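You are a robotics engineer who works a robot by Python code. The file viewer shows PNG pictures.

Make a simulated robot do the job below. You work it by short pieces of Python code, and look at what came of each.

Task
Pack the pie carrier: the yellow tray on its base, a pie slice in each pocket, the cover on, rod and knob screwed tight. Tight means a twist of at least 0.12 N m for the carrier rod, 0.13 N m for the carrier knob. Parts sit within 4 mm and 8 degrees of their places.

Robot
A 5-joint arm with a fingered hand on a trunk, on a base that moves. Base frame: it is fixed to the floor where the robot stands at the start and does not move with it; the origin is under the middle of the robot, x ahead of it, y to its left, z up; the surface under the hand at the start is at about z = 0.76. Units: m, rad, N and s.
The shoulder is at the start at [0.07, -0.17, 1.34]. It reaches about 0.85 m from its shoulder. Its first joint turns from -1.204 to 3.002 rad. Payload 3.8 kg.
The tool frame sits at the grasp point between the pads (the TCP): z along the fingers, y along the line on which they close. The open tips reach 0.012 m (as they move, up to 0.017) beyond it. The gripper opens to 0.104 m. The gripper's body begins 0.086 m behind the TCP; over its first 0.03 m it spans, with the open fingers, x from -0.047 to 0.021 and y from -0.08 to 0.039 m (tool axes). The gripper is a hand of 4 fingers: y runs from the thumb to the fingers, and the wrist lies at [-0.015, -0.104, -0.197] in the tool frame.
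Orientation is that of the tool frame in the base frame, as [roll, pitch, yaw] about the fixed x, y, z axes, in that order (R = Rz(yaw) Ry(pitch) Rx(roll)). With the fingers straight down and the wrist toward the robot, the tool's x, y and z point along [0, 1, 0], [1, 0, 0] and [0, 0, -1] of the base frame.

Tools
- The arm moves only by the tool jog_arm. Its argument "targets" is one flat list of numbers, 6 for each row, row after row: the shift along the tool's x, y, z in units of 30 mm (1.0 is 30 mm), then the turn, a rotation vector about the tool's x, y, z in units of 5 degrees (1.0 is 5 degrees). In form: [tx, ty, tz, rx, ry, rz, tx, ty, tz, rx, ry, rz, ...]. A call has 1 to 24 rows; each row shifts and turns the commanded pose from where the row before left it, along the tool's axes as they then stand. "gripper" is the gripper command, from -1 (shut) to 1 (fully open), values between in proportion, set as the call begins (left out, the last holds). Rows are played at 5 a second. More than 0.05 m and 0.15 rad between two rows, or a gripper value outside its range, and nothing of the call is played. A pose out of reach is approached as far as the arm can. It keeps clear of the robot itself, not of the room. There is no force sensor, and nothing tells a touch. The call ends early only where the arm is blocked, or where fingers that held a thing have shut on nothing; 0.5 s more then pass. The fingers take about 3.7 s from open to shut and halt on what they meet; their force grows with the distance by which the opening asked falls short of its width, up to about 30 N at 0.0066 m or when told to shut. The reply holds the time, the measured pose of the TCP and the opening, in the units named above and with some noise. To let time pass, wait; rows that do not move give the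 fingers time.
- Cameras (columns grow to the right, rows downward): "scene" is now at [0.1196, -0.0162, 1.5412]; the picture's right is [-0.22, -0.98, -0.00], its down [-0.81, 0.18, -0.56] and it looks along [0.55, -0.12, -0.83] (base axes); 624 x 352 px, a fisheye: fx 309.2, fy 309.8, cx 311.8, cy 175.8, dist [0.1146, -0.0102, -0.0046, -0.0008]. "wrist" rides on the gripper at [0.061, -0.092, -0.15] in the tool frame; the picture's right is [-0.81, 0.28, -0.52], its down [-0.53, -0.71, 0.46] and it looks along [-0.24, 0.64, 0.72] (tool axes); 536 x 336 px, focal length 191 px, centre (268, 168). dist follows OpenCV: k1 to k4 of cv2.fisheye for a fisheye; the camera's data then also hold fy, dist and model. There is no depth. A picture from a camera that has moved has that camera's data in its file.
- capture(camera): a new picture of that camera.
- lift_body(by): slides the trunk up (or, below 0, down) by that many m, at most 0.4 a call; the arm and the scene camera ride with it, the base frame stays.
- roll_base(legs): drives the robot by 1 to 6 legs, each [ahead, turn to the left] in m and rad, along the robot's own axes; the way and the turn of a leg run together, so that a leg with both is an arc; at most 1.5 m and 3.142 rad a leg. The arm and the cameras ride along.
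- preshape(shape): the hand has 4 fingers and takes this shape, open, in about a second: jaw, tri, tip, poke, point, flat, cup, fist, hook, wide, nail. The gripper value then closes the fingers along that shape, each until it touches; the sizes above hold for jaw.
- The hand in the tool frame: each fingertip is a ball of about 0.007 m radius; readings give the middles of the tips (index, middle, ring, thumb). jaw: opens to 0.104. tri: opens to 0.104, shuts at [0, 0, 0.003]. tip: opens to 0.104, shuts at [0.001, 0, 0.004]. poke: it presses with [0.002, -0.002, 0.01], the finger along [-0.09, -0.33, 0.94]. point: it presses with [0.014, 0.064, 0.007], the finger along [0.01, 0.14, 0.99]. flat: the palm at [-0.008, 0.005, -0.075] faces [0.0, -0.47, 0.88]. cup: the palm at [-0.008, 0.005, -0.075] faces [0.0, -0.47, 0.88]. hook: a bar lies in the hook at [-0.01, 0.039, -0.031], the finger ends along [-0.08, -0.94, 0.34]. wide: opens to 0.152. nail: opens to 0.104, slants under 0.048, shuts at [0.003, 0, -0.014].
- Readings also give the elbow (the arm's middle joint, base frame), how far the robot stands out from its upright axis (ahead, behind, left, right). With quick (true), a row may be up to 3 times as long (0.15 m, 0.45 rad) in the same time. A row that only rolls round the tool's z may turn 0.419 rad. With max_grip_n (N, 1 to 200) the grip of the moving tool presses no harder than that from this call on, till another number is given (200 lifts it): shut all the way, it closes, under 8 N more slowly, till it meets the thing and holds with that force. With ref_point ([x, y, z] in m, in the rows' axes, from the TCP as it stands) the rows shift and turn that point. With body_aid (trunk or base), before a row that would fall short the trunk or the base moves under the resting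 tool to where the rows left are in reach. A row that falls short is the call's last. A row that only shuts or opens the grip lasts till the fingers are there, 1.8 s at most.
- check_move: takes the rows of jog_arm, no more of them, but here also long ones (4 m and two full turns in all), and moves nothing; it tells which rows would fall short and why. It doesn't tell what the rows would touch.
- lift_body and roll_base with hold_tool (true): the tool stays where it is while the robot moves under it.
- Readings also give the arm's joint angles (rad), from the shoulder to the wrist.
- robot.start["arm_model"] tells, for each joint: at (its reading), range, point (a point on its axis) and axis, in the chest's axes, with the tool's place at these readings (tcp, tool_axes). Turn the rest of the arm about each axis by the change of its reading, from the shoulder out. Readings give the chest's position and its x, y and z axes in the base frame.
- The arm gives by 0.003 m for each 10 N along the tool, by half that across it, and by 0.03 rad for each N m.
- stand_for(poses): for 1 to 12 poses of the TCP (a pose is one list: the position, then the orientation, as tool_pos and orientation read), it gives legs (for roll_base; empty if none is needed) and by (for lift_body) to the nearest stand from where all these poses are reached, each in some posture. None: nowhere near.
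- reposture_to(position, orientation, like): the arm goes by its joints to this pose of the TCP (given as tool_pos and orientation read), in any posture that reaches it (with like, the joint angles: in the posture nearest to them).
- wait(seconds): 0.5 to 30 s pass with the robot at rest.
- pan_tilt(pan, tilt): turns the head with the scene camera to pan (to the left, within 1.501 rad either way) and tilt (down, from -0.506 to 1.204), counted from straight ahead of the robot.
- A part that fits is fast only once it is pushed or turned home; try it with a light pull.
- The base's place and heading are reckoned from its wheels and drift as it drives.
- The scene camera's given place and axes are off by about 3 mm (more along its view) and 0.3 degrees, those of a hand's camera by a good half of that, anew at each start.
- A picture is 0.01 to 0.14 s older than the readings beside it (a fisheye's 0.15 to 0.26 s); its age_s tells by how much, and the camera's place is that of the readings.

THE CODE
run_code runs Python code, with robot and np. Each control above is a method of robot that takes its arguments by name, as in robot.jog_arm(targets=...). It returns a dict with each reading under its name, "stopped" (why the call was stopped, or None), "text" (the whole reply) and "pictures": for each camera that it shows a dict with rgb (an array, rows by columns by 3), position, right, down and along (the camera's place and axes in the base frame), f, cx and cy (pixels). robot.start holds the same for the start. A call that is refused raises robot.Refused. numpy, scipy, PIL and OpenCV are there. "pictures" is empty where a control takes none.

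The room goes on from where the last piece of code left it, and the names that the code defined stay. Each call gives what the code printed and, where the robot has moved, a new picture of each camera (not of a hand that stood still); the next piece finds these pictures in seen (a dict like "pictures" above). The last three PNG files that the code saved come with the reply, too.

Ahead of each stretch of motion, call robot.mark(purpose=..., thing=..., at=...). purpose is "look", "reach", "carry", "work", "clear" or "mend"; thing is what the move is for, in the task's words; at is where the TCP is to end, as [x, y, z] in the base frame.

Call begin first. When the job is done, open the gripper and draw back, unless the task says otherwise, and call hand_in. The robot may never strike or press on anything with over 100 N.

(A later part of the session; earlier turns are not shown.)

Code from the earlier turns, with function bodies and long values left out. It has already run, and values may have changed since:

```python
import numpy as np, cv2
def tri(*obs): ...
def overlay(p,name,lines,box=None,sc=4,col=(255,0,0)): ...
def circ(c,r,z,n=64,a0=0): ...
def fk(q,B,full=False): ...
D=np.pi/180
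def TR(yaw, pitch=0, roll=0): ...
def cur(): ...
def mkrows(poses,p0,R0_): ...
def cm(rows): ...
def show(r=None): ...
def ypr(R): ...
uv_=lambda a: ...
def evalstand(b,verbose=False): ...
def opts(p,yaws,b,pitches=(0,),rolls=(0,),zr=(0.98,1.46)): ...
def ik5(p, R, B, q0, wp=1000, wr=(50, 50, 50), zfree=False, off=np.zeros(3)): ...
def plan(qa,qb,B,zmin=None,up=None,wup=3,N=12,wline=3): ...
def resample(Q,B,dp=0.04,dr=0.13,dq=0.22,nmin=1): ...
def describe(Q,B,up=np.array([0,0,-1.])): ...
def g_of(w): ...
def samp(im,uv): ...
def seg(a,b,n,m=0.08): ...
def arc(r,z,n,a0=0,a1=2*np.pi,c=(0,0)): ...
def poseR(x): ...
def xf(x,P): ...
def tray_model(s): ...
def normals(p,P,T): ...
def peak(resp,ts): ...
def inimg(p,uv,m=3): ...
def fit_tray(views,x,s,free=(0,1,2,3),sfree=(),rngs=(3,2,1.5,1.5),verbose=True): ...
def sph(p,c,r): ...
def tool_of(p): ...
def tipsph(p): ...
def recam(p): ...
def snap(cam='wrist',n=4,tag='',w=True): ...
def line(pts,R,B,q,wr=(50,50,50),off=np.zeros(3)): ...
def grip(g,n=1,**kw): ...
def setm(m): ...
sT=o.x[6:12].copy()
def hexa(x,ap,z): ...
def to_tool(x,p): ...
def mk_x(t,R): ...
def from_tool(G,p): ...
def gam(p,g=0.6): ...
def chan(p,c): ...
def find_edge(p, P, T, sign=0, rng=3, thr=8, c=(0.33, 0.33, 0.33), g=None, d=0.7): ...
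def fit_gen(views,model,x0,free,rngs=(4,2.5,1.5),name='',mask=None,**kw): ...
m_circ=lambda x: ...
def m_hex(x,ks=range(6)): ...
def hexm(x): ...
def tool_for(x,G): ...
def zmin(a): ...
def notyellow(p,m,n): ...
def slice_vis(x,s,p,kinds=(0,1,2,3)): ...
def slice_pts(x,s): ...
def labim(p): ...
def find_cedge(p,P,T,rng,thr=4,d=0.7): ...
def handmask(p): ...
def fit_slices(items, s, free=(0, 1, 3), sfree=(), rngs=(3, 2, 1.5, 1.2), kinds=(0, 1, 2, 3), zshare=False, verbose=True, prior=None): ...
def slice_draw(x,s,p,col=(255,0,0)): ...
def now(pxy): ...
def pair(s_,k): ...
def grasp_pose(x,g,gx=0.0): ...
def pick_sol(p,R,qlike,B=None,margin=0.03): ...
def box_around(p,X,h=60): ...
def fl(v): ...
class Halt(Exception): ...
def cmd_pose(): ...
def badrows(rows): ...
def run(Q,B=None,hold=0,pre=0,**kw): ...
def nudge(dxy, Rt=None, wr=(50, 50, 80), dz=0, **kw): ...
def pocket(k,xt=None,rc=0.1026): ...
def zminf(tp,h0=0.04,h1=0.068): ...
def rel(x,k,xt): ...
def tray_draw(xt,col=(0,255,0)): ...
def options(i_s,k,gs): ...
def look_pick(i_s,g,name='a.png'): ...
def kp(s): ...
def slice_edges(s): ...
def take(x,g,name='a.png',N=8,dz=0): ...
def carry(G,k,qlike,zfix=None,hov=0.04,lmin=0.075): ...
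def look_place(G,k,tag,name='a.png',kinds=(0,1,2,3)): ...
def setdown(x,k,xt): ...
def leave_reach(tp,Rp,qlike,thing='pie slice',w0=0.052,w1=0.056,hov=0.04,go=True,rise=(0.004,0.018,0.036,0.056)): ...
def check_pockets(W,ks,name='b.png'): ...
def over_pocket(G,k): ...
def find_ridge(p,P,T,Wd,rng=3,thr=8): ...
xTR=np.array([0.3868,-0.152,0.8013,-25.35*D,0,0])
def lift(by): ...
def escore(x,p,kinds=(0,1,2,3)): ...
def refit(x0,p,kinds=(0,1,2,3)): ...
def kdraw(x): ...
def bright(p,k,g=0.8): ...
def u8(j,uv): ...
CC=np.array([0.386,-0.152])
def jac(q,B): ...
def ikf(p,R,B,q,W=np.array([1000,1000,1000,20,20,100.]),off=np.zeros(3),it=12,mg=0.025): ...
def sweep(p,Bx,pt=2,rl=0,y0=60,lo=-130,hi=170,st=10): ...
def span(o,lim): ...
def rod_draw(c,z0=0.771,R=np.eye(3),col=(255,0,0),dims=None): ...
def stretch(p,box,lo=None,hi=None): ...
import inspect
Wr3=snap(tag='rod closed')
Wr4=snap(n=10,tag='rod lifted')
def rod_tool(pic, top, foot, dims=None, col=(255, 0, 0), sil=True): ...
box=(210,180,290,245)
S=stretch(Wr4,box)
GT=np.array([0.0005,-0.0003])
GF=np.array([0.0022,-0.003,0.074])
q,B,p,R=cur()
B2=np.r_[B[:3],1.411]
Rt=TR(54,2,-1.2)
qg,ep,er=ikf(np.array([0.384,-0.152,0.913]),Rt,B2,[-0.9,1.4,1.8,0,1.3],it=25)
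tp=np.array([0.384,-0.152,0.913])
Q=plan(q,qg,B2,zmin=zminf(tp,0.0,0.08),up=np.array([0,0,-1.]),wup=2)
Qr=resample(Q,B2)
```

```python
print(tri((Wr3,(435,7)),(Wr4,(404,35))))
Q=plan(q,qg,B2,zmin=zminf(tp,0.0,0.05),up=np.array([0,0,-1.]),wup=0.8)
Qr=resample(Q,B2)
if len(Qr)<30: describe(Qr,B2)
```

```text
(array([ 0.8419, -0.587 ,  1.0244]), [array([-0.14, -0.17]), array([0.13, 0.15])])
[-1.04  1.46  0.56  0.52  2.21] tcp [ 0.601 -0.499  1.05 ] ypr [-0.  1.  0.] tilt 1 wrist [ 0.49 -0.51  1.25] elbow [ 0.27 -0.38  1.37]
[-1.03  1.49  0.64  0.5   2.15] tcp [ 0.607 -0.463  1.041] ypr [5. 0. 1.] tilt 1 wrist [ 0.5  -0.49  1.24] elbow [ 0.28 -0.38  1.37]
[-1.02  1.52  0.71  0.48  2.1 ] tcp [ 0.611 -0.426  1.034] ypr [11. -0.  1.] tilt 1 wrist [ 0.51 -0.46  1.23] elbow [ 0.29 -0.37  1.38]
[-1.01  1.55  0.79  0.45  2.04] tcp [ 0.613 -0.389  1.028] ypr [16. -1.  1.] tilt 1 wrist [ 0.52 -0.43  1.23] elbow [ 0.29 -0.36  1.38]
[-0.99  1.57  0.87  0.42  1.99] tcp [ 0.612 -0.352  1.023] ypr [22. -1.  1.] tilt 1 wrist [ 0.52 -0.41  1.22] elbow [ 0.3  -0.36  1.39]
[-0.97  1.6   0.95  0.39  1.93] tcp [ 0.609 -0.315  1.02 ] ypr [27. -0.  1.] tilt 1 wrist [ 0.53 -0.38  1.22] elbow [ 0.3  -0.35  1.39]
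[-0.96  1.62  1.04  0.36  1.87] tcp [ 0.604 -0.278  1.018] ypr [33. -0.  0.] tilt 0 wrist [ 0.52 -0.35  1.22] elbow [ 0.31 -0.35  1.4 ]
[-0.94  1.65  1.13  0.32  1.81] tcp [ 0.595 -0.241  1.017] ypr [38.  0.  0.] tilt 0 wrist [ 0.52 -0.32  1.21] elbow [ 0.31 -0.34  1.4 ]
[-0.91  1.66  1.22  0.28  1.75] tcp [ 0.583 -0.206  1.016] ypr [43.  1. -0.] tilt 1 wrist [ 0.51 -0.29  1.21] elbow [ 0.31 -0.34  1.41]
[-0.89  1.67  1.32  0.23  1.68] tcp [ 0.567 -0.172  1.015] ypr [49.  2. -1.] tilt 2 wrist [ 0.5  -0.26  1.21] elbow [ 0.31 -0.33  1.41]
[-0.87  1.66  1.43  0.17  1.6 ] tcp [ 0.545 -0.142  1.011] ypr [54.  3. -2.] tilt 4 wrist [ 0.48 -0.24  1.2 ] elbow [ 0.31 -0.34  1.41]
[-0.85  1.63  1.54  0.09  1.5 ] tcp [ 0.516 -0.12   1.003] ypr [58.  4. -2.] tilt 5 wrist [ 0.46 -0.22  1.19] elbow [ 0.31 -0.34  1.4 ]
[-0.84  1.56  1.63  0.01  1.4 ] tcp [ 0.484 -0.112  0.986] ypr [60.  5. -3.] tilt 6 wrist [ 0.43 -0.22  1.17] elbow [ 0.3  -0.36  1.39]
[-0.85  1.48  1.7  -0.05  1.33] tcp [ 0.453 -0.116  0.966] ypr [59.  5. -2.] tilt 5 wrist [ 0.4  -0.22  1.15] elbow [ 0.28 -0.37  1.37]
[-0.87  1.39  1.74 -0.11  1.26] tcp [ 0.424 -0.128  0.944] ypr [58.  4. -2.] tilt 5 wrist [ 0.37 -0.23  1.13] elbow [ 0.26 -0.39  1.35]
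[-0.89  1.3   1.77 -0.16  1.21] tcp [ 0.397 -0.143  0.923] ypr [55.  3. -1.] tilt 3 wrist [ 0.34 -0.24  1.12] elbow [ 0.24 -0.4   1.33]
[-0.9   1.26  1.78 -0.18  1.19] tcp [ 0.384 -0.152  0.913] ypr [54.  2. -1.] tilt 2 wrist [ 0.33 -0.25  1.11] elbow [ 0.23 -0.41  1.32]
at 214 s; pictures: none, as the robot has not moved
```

```python
robot.mark(purpose='carry',thing='carrier rod',at=fl(tp))
lift(1.411-cur()[1][3])
run(Qr)
show()
Ws1=snap(n=8,tag='rod over stud')
box=(190,180,290,280)
overlay(stretch(Ws1,box),'a.png',[],box,9)
xs=fit_tray([Ws1],xTR,sT,free=(0,1,2,3))
print(xs)
```

```text
t 216.8 stopped: None | pos [0.5962, -0.5174, 1.0525] ypr [-2.8   1.41  0.34] w 0.0061 q [-1.051  1.45   0.522  0.529  2.232] B [-0.1505 -0.0966  0.8713  1.4111]
t 220.7 stopped: None | pos [0.3814, -0.1538, 0.9112] ypr [54.01  1.75 -0.92] w 0.0061 q [-0.904  1.255  1.78  -0.178  1.189] B [-0.1493 -0.0955  0.8713  1.4098]
  err mm [-1.4 -0.9 -1.9] deg [-0.04  0.38  0.02]
t 220.7 stopped: None | pos [0.3814, -0.1538, 0.9112] ypr [54.01  1.75 -0.92] w 0.0061 q [-0.904  1.255  1.78  -0.178  1.189] B [-0.1493 -0.0955  0.8713  1.4098]
tray [ 0.3851 -0.1559  0.8022] yaw,tilt [-25.9   0.    0. ] n 92 med 0.173 
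(array([ 0.3851, -0.1559,  0.8022, -0.452 ,  0.    ,  0.    ]), array([ 0.3521,  0.013 , -0.0132,  0.0189,  0.1059, -0.0127]))
at 221 s; pictures: scene, wrist, a.png
```

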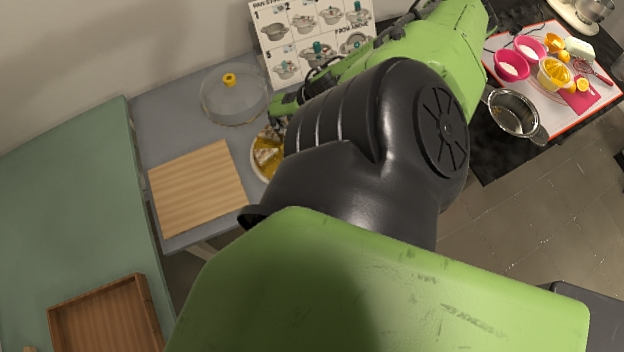

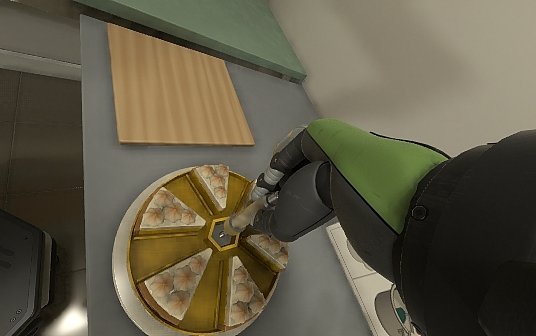

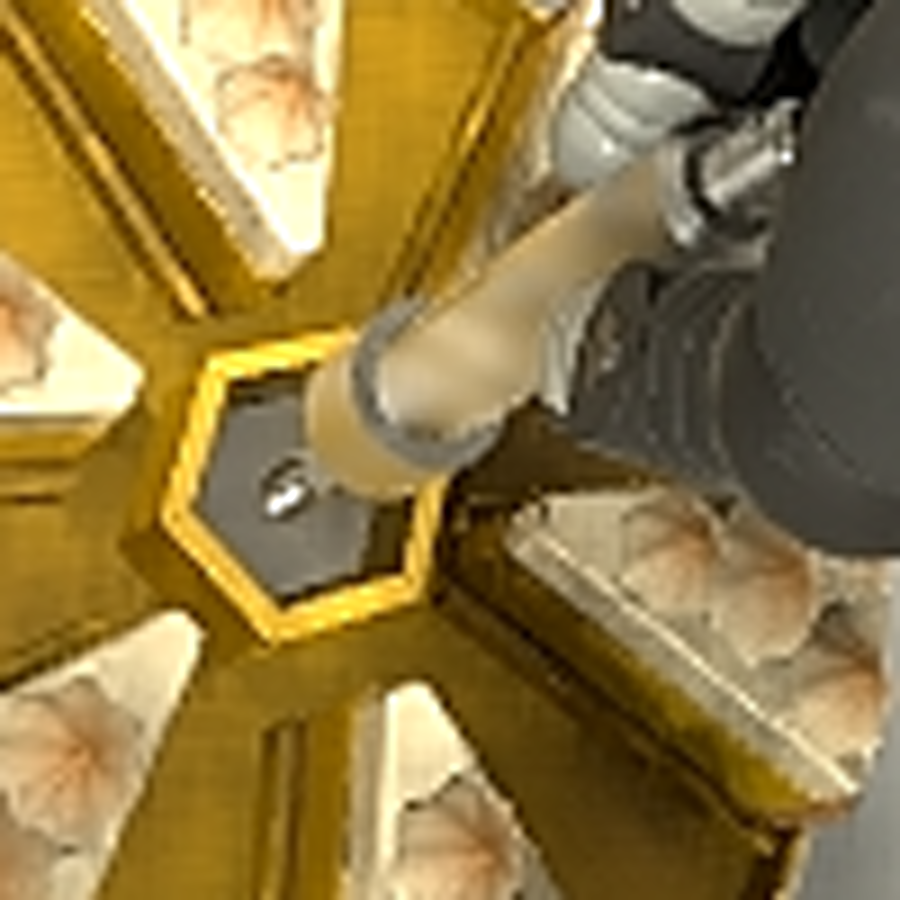

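```python
xT2=xs[0]; c2=xT2[:2].copy()
box=(200,200,256,256)
def stud(c,dz=0.001,col=(0,255,0)):
    return [(circ(c,0.004,0.7905+dz,20),col),(circ(c,0.004,0.803+dz,20),col)]
L=rod_tool(Ws1,GT,GF)+stud(c2)
h=hexm([c2[0],c2[1],0.7915,0.0155,xT2[3]]); print(type(h),np.shape(h) if not isinstance(h,tuple) else len(h))
def hexl(c,z,a,yaw):
    t=yaw+np.arange(7)*np.pi/3+np.pi/6; r=a/np.cos(np.pi/6)
    return np.c_[c[0]+r*np.cos(t),c[1]+r*np.sin(t),np.full(7,z)]
L+=[(hexl(c2,0.7915,0.0155,xT2[3]),(0,128,255)),(hexl(c2,xT2[2],0.0173,xT2[3]),(255,0,255))]
overlay(stretch(Ws1,box),'b.png',L,box,16)
p,R=tool_of(Ws1); print('foot',p+R@GF,'top',p+R@np.r_[GT,0])
```

```text
<class 'numpy.ndarray'> (7, 3)
foot [ 0.3801 -0.1541  0.8372] top [ 0.3808 -0.154   0.9113]
at 221 s; pictures: b.png
```

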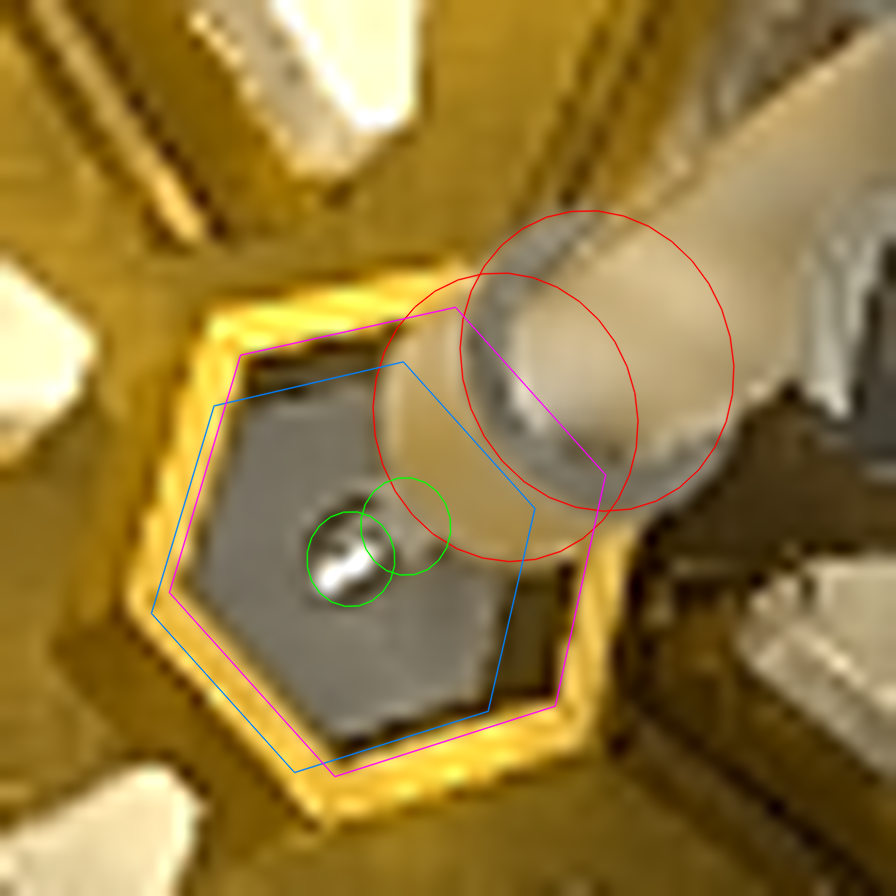

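```python
GF=np.array([0.0016,-0.0033,0.074])
p,R=tool_of(Ws1); d=np.array([0.3854,-0.1560])-(p+R@GF)[:2]; print(d)
robot.mark(purpose='carry',thing='carrier rod',at=[0.386,-0.156,0.866])
nudge(d,TR(54,2.2,-1.0))
lift(-0.028)
Ws2=snap(n=8,tag='rod just over stud')
xs=fit_tray([Ws2],xT2,sT,free=(0,1,2,3)); xT2=xs[0]; c2=xT2[:2].copy()
box=(205,195,261,251)
L=rod_tool(Ws2,GT,GF)+stud(c2,xT2[2]-0.8013)+[(hexl(c2,xT2[2],0.0173,xT2[3]),(255,0,255))]
overlay(stretch(Ws2,box),'b.png',L,box,16)
p,R=tool_of(Ws2); print('foot',p+R@GF,'top',p+R@np.r_[GT,0])
```

```text
[ 0.0049 -0.0013]
  nudge by [ 5.  -1.3 -1.7] rot err [-0.05  0.06  0.01]
t 221.9 stopped: None | pos [0.3868, -0.1548, 0.9108] ypr [54.03  2.38 -1.2 ] w 0.0061 q [-0.894  1.246  1.765 -0.164  1.178] B [-0.1497 -0.0958  0.8713  1.4098]
  err mm [-0.8 -1.1 -0. ] deg [0.02 0.06 0.05]
t 222.9 stopped: None | pos [0.3868, -0.1538, 0.8834] ypr [54.04  2.44 -1.2 ] w 0.0061 q [-0.894  1.248  1.765 -0.164  1.178] B [-0.15   -0.0941  0.8713  1.3835]
tray [ 0.3861 -0.1543  0.8019] yaw,tilt [-25.87   0.     0.  ] n 90 med 0.137 
foot [ 0.3867 -0.1543  0.809 ] top [ 0.3864 -0.154   0.8831]
at 223 s; pictures: scene, wrist, b.png
```

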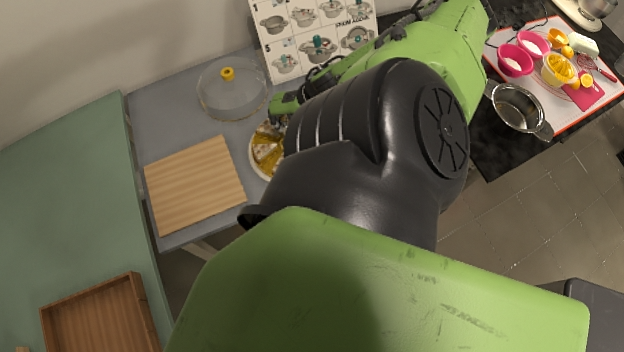

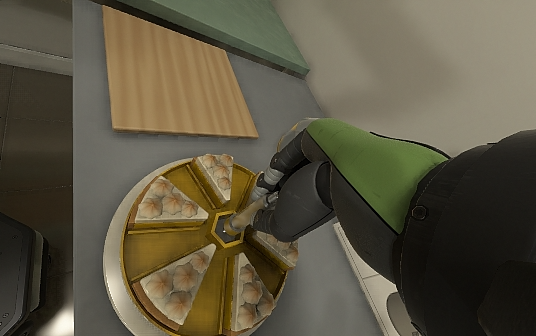

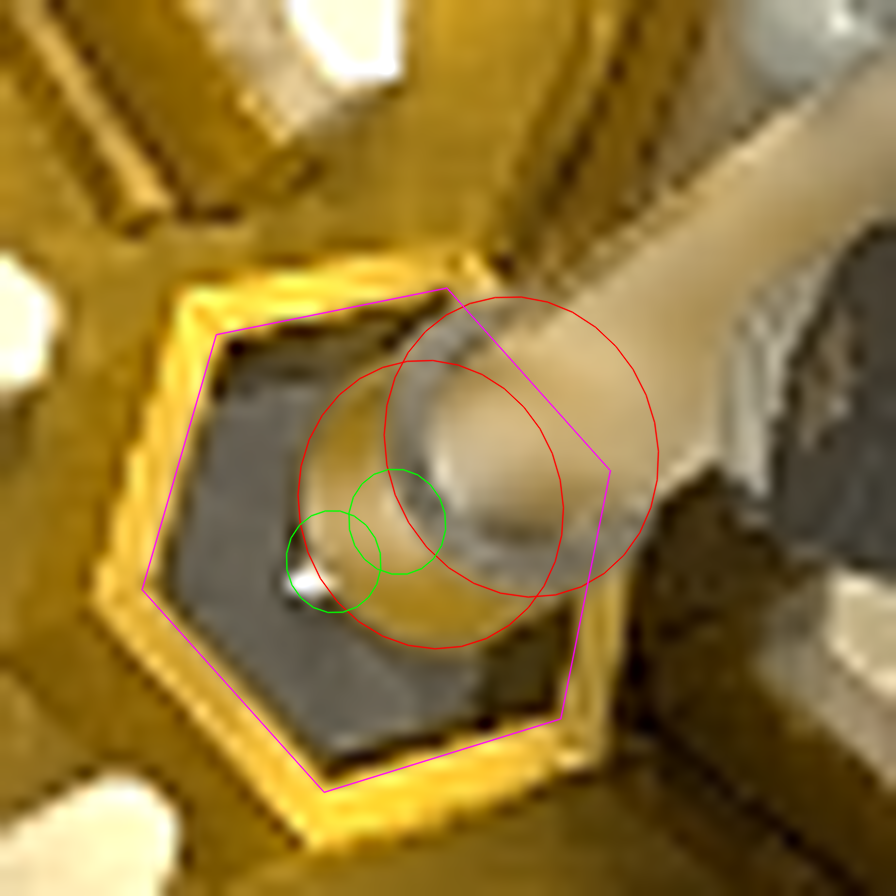

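```python
lift(-0.014)
def rodcheck(tag,box=(205,185,281,251),sc=12,fn='b.png',n=8):
    global xT2,c2
    W=snap(n=n,tag=tag)
    xs=fit_tray([W],xT2,sT,free=(0,1,2,3)); xT2=xs[0]; c2=xT2[:2].copy()
    L=rod_tool(W,GT,GF)+[(hexl(c2,xT2[2],0.0173,xT2[3]),(255,0,255))]
    overlay(stretch(W,box),fn,L,box,sc)
    p,R=tool_of(W); print('foot-hub',(p+R@GF-xT2[:3])*1000,'top-hub',(p+R@np.r_[GT,0]-xT2[:3])*1000,'yaw',ypr(R))
    return W
Ws3=rodcheck('rod on stud')
```

```text
t 224.2 stopped: None | pos [0.3878, -0.1549, 0.8673] ypr [53.98  2.44 -1.26] w 0.0062 q [-0.894  1.246  1.763 -0.162  1.178] B [-0.1492 -0.0957  0.8713  1.3682]
tray [ 0.3855 -0.1546  0.8025] yaw,tilt [-25.9   0.    0. ] n 94 med 0.124 
foot-hub [ 0.8638  0.3881 -7.6842] top-hub [ 0.3454  0.5757 66.3828] yaw [53.9807  2.4398 -1.2617]
at 225 s; pictures: scene, wrist, b.png
```

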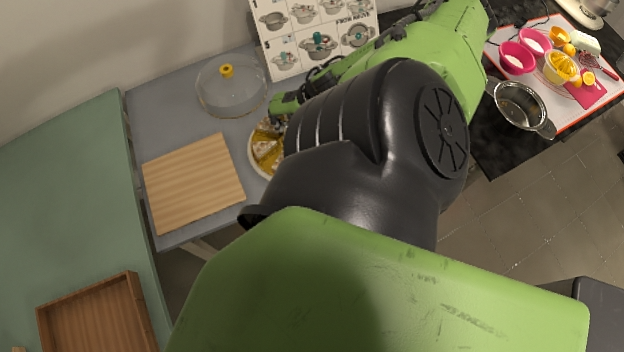

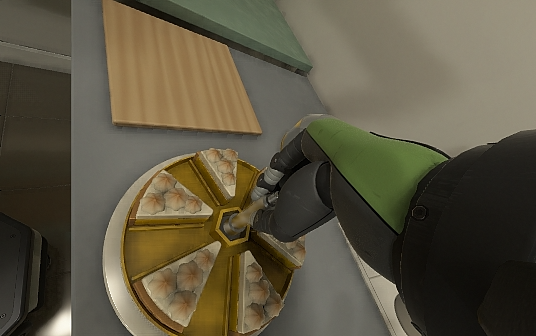

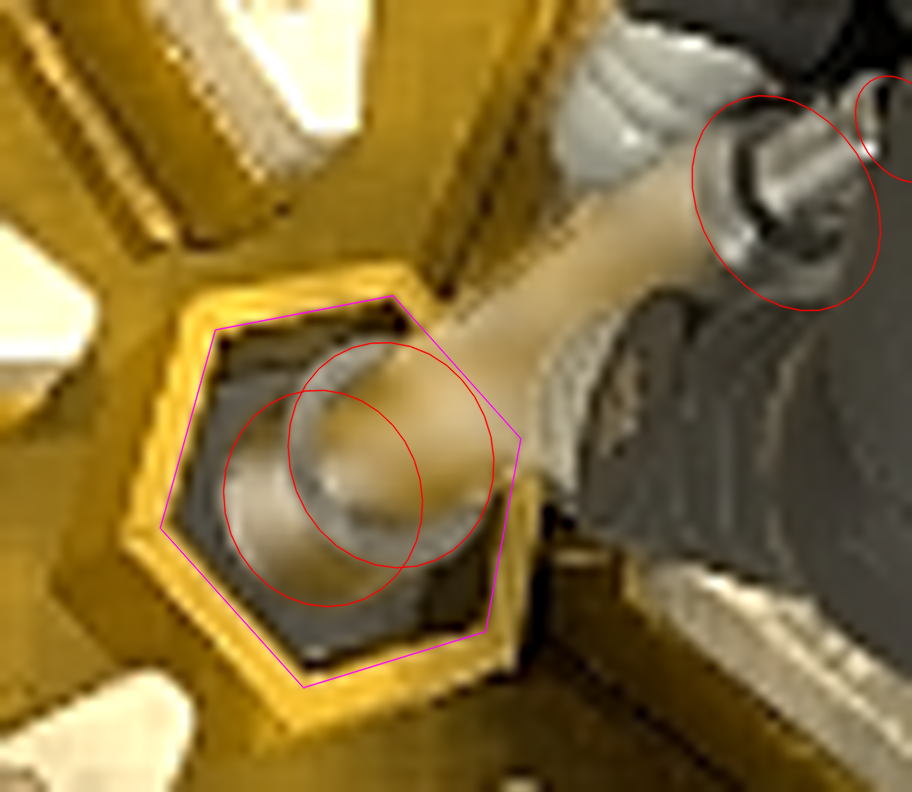

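```python
def stroke(ax,z0,z1,y0,y1,pt=2.2,rl=-1.0,off=np.array([0.0005,-0.0005,0.004]),st=7.9,q=None,B=None):
    q_,B_,p,R=cur()
    q=q_ if q is None else q; B=B_ if B is None else B
    n=max(1,int(np.ceil(abs(y1-y0)/st))); Q=[];E=[]
    for i in range(n+1):
        s=i/n
        q,ep,er=ikf(np.r_[ax,z0+(z1-z0)*s-off[2]],TR(y0+(y1-y0)*s,pt,rl),B,q,off=off)
        Q.append(q);E.append((round(1000*np.linalg.norm(ep),1),round(np.linalg.norm(er)/D,1)))
    return np.array(Q),E
print(cmd_pose()[0],ypr(cmd_pose()[1]),cur()[1])
Q,E=stroke([0.386,-0.1538],0.8645,0.8635,54,-70)
print(np.round(Q,2));print([tuple(map(float,e)) for e in E])
print(robot.start['arm_model'])
```

```text
[ 0.3872 -0.1542  0.8687] [53.9808  2.369  -1.2619] [-0.1498 -0.0951  0.8713  1.3699]
[[-0.87  1.19  1.75 -0.15  1.12]
 [-0.86  1.18  1.79 -0.28  1.22]
 [-0.84  1.15  1.83 -0.42  1.29]
 [-0.81  1.1   1.87 -0.55  1.34]
 [-0.77  1.05  1.9  -0.68  1.39]
 [-0.72  0.99  1.93 -0.81  1.43]
 [-0.67  0.94  1.94 -0.95  1.46]
 [-0.62  0.88  1.95 -1.07  1.5 ]
 [-0.57  0.83  1.96 -1.19  1.54]
 [-0.51  0.78  1.95 -1.31  1.58]
 [-0.46  0.74  1.94 -1.42  1.64]
 [-0.4   0.71  1.92 -1.52  1.7 ]
 [-0.35  0.68  1.89 -1.62  1.76]
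 [-0.29  0.65  1.86 -1.71  1.83]
 [-0.24  0.62  1.82 -1.79  1.9 ]
 [-0.19  0.6   1.78 -1.87  1.98]
 [-0.14  0.58  1.73 -1.94  2.06]]
[(0.1, 1.8), (0.0, 0.5), (0.0, 0.0), (0.0, 0.2), (0.0, 0.1), (0.0, 0.0), (0.0, 0.1), (0.0, 0.3), (0.0, 0.7), (0.0, 1.1), (0.0, 1.5), (0.0, 1.9), (0.0, 2.1), (0.0, 2.1), (0.0, 1.9), (0.0, 1.4), (0.0, 0.6)]
{'at': [-0.92502, 2.07345, 0.0, 2.31204, 0.0, -0.74107, 2.07345], 'range': [[-1.15192, 2.96706], [-0.40143, 2.56563], [0.0, 0.0], [0.03491, 2.51327], [0.0, 0.0], [-2.00713, 2.00713], [-3.00197, 3.00197]], 'point': [[0.0699, -0.1001, 0.0001], [0.0699, -0.1692, 0.0001], [0.1091, -0.2585, 0.0297], [0.2184, -0.4668, 0.075], [0.2556, -0.4323, -0.0059], [0.2911, -0.3182, -0.1572], [0.3242, -0.3183, -0.2011]], 'axis': [[0.0, -1.0, 0.0002], [-0.6019, 0.0002, 0.7986], [0.0, 0.0, 0.0], [0.6998, 0.4819, 0.5273], [0.0, 0.0, 0.0], [0.6998, 0.4819, 0.5273], [0.6018, -0.0001, -0.7986]], 'slides': [False, False, False, False, False, False, False], 'tcp': [0.3955, -0.3033, -0.3545], 'tool_axes': [[-0.0001, 1.0, -0.0002], [1.0, 0.0001, 0.0], [0.0, -0.0002, -1.0]]}
at 225 s; pictures: scene, wrist
```

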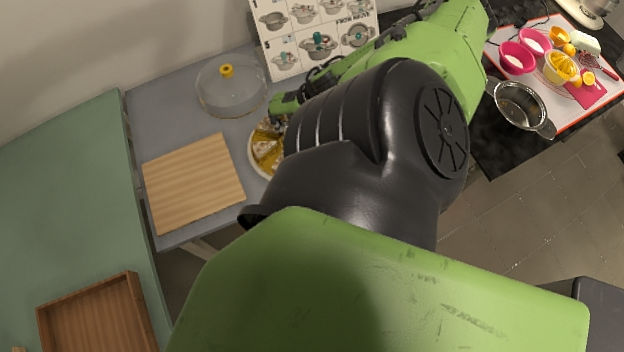

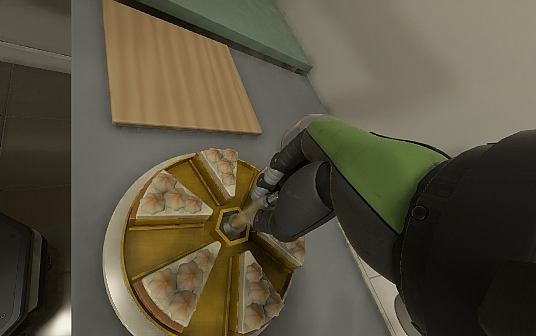

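```python
lift(-0.004)
Ws4=rodcheck('rod seated')
print(cmd_pose()[0],tool_of(Ws4)[0])
```

```text
t 225.5 stopped: None | pos [0.3871, -0.1529, 0.8678] ypr [53.98  2.61 -1.26] w 0.0067 q [-0.888  1.243  1.763 -0.162  1.173] B [-0.1514 -0.0953  0.8712  1.3674]
tray [ 0.3856 -0.1543  0.8025] yaw,tilt [-25.89   0.     0.  ] n 93 med 0.159 
foot-hub [ 1.561   1.1551 -8.9149] top-hub [ 0.9118  1.1631 65.1512] yaw [53.9845  2.6116 -1.2618]
[ 0.3868 -0.1551  0.8644] [ 0.3871 -0.1532  0.8677]
at 226 s; pictures: scene, wrist, b.png
```

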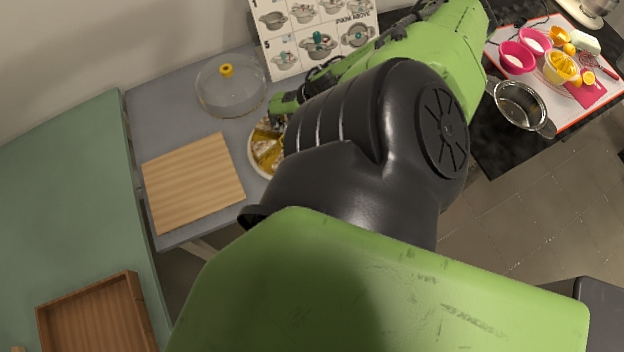

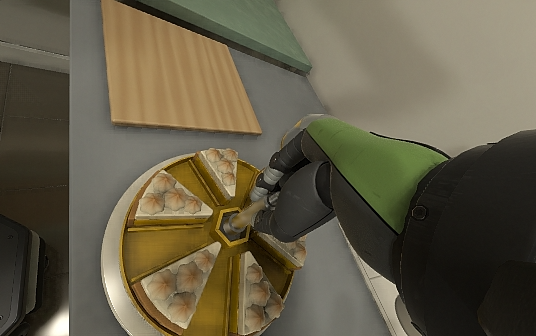

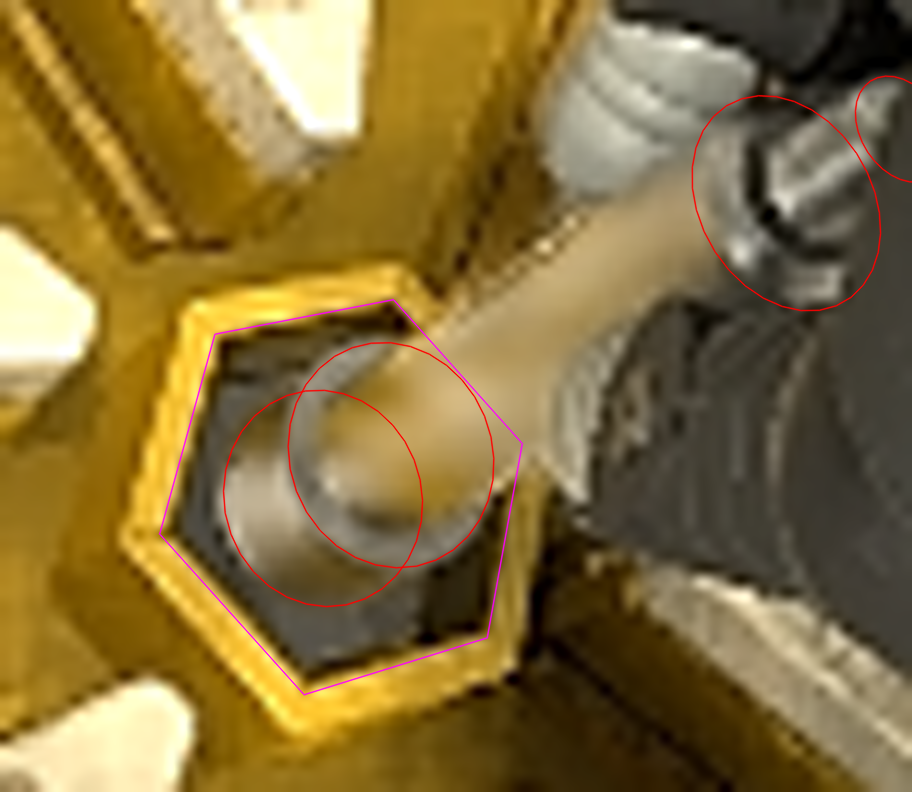

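```python
AX=np.array([0.386,-0.1542])
Q,E=stroke(AX,0.8655,0.8645,54,-70)
print([tuple(map(float,e)) for e in E])
robot.mark(purpose='work',thing='carrier rod',at=[0.386,-0.154,0.865])
run(Q)
Ws5=rodcheck('rod stroke 1')
print(cmd_pose()[0],tool_of(Ws5)[0])
```

```text
Traceback (most recent call last):
  File "code105", line 2, in <module>
    Q,E=stroke(AX,0.8655,0.8645,54,-70)
        ~~~~~~^^^^^^^^^^^^^^^^^^^^^^^^^
  File "code103", line 7, in stroke
    q,ep,er=ikf(np.r_[ax,z0+(z1-z0)*s-off[2]],TR(y0+(y1-y0)*s,pt,rl),B,q,off=off)
            ~~~^^^^^^^^^^^^^^^^^^^^^^^^^^^^^^^^^^^^^^^^^^^^^^^^^^^^^^^^^^^^^^^^^^
ValueError: matmul: Input operand 1 does not have enough dimensions (has 0, gufunc core with signature (n?,k),(k,m?)->(n?,m?) requires 1)
at 226 s; pictures: none, as the robot has not moved
```

```python
import dis,types
us=[n for n,f in globals().items() if isinstance(f,types.FunctionType) and 'AX' in f.__code__.co_names]
print(us)
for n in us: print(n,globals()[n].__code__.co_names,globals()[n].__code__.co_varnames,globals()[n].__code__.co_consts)
dis.dis(globals()[us[0]])
used=set()
def names(c):
    s=set(c.co_names)
    for k in c.co_consts:
        if isinstance(k,types.CodeType): s|=names(k)
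    return s
for n,f in list(globals().items()):
    if isinstance(f,types.FunctionType) and f.__globals__ is globals(): used|=names(f.__code__)
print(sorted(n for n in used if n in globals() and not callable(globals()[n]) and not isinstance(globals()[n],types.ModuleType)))
```

```text
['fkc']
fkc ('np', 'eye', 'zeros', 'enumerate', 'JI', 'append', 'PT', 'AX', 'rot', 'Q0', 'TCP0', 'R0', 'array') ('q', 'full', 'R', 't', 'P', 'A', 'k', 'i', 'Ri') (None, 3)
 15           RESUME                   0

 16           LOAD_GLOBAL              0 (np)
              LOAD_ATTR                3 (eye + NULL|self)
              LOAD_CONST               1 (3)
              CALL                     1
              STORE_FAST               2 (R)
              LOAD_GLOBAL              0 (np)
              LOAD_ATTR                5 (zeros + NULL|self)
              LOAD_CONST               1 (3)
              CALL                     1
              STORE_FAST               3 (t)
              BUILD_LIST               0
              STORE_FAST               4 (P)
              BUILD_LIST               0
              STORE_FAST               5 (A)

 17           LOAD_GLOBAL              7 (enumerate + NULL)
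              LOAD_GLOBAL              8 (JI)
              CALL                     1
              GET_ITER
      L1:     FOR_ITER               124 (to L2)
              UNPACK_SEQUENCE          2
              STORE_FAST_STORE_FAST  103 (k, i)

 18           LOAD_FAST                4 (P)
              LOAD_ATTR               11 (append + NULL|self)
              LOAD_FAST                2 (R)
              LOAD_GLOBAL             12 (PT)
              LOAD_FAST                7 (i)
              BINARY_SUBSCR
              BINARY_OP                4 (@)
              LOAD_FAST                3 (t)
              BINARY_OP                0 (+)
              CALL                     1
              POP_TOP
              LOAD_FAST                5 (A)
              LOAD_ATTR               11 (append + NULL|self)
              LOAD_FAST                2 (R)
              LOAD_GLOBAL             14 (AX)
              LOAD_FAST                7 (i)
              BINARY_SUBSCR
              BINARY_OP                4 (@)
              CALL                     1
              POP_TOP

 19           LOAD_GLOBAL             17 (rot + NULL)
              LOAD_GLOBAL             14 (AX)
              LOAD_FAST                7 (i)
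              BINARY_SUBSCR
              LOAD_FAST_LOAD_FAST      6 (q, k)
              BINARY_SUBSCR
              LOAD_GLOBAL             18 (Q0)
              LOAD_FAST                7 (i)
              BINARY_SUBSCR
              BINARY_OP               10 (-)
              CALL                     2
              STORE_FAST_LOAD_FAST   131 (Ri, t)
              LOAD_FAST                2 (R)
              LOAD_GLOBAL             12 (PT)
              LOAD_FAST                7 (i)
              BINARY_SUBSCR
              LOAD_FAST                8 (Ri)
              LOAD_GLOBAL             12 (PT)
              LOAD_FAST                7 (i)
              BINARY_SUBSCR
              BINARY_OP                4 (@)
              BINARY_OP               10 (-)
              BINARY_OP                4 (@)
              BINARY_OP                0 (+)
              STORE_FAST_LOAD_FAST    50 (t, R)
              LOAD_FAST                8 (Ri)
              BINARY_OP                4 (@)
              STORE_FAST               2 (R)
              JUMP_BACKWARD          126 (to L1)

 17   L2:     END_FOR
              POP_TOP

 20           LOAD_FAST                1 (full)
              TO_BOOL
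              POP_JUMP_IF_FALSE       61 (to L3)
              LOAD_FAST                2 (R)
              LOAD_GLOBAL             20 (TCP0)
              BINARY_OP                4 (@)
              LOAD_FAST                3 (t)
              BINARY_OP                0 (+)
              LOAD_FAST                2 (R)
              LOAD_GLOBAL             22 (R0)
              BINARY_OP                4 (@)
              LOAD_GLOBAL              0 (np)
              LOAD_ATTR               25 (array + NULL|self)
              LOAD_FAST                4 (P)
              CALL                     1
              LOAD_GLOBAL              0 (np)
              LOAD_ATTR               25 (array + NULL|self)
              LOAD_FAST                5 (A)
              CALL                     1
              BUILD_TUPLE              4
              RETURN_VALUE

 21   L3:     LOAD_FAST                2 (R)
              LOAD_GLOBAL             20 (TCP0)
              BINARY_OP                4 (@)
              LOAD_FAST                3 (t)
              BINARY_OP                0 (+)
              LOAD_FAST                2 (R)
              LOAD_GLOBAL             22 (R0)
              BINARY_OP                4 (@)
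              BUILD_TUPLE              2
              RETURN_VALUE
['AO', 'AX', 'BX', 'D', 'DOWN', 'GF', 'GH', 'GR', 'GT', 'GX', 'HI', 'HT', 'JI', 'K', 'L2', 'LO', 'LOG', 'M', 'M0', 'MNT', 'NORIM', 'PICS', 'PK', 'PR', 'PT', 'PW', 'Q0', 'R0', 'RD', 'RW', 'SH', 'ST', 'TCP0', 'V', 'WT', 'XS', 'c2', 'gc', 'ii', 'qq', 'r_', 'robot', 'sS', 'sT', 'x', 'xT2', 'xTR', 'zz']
at 226 s; pictures: none, as the robot has not moved
```

```python
AX=np.array(robot.start['arm_model']['axis'],float)
AX=np.array([a/np.linalg.norm(a) if np.linalg.norm(a)>0 else a for a in AX])
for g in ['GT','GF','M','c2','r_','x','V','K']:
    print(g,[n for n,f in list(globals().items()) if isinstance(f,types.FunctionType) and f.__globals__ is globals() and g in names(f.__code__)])
q,B,p,R=cur(); pf,Rf=fk(q,B)[:2]; print(pf-p,ypr(Rf),ypr(R))
axr=np.array([0.386,-0.1542])
Q,E=stroke(axr,0.8655,0.8645,54,-70)
print([tuple(map(float,e)) for e in E])
```

```text
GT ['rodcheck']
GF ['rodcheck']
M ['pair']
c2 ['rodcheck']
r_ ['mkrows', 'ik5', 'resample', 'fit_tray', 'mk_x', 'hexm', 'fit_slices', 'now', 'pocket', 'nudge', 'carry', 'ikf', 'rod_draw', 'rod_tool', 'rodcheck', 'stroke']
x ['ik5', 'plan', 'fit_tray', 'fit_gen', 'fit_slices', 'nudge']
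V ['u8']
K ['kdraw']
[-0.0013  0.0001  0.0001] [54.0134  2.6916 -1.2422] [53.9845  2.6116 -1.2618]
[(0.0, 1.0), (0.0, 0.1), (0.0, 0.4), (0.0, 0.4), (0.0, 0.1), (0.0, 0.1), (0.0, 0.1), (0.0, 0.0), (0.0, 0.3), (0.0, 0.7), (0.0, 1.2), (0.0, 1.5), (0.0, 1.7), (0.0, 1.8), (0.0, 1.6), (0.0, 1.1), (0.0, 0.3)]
at 226 s; pictures: none, as the robot has not moved
```

```python
robot.mark(purpose='work',thing='carrier rod',at=[0.386,-0.154,0.865])
run(Q)
Ws5=rodcheck('rod stroke 1')
print(cmd_pose()[0],tool_of(Ws5)[0])
```

```text
t 229.8 stopped: None | pos [0.3857, -0.1546, 0.8662] ypr [-69.69   1.92  -0.92] w 0.0072 q [-0.138  0.586  1.751 -1.967  2.061] B [-0.151  -0.0956  0.8713  1.3658]
  err mm [-0.   0.1  1.7] deg [ 0.04 -0.13  0.32]
tray [ 0.387  -0.1542  0.8006] yaw,tilt [-26.14   0.     0.  ] n 66 med 0.178 
foot-hub [-1.0998  0.542  -8.4804] top-hub [-0.9136  0.0639 65.5868] yaw [-69.9176   1.9245  -0.8599]
[ 0.3859 -0.1545  0.8642] [ 0.3857 -0.1546  0.8662]
at 230 s; pictures: scene, wrist, b.png
```

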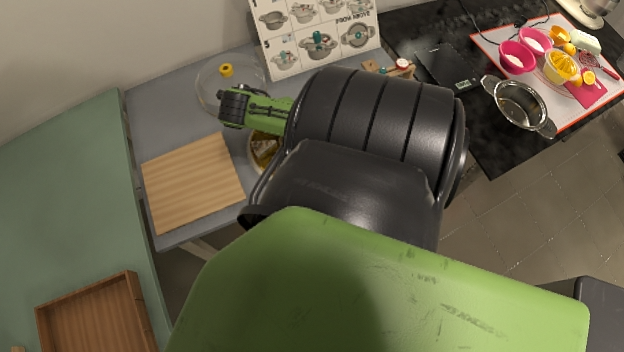

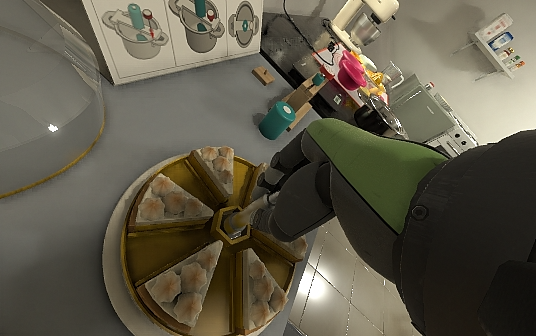

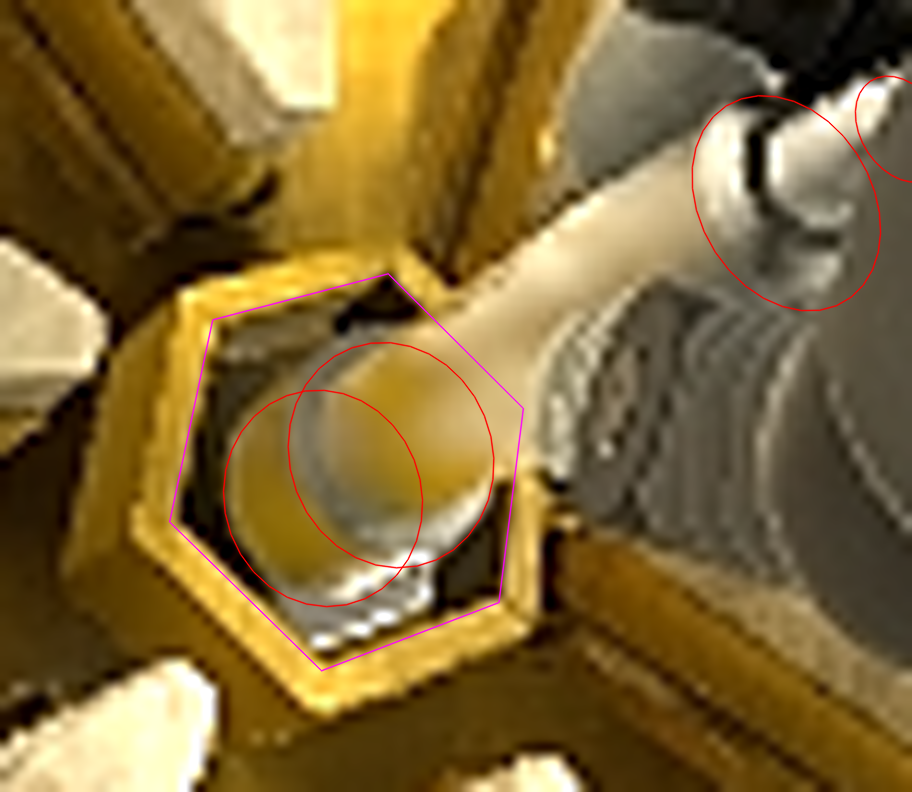

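```python
axr=np.array([0.3862,-0.1543])
robot.mark(purpose='work',thing='carrier rod',at=[0.386,-0.154,0.864])
Q,E=stroke(axr,0.8645,0.8655,-70,54)
run(Q[1:],pre=1,gripper=g_of(0.027))
Ws6=rodcheck('rod open back',fn='a.png')
```

```text
t 234.2 stopped: None | pos [0.3859, -0.1538, 0.8659] ypr [53.86  2.61 -1.15] w 0.0271 q [-0.89   1.241  1.763 -0.161  1.176] B [-0.1499 -0.0953  0.8713  1.3651]
  err mm [-0.8  0.5  0.3] deg [-0.18  0.14 -0.14]
tray [ 0.385  -0.155   0.8029] yaw,tilt [-25.81   0.     0.  ] n 89 med 0.105 
foot-hub [  1.5592   2.0072 -10.9951] top-hub [ 0.8553  1.6885 63.0698] yaw [53.9839  2.8409 -1.1473]
at 235 s; pictures: scene, wrist, a.png
```

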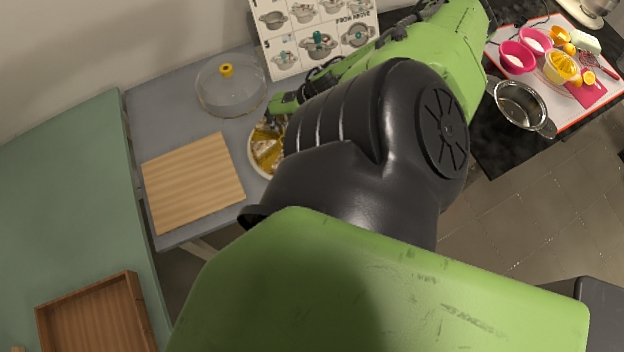

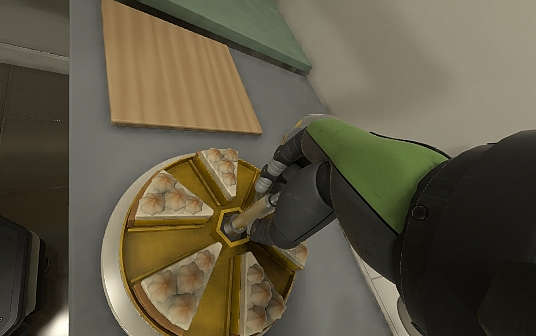

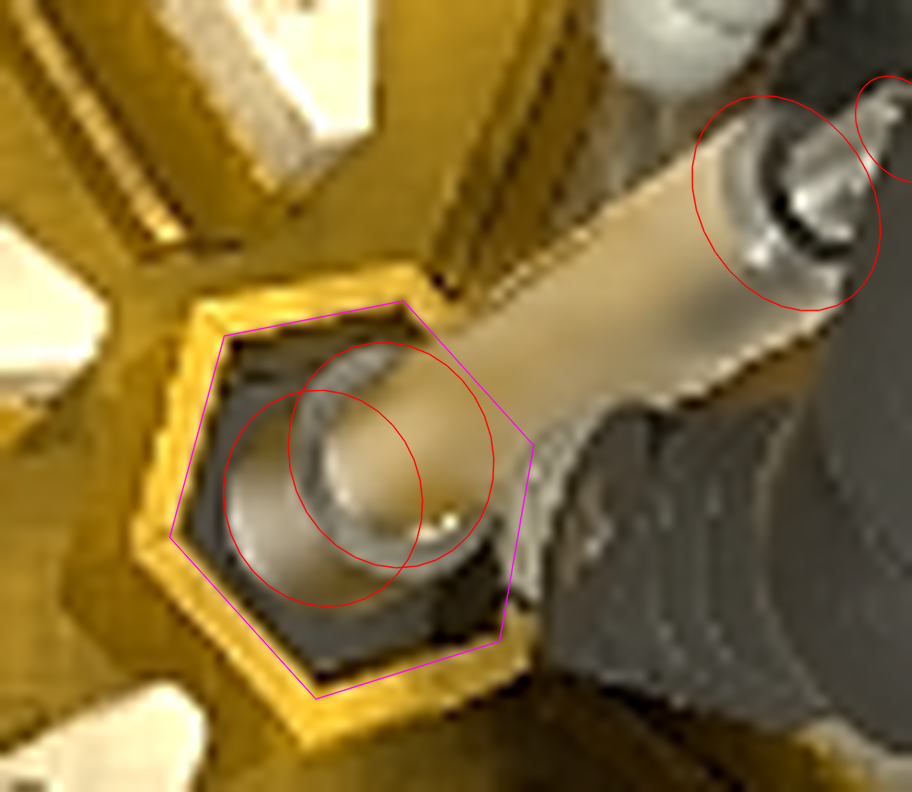

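```python
axr=np.array([0.386,-0.1546])
Q,E=stroke(axr,0.865,0.8635,54,-70)
run(Q[1:],pre=1,gripper=-1,max_grip_n=15)
Ws7=rodcheck('rod stroke 2',fn='a.png')
print(ypr(cmd_pose()[1]),cmd_pose()[0],tool_of(Ws7)[0])
```

```text
t 238.5 stopped: None | pos [0.3861, -0.1533, 0.8645] ypr [-70.2    1.98  -1.09] w 0.0058 q [-0.136  0.581  1.742 -1.962  2.066] B [-0.149  -0.0953  0.8713  1.3662]
  err mm [0.4 1.8 1. ] deg [-0.01  0.05 -0.2 ]
tray [ 0.387  -0.1536  0.8021] yaw,tilt [-25.78   0.     0.  ] n 76 med 0.124 
foot-hub [ -1.473    0.9327 -11.8504] top-hub [-1.0092  0.5553 62.2162] yaw [-70.0245   1.9244  -1.0892]
[-70.005    1.9866  -1.0129] [ 0.3861 -0.1549  0.864 ] [ 0.3856 -0.1535  0.8643]
at 239 s; pictures: scene, wrist, a.png
```

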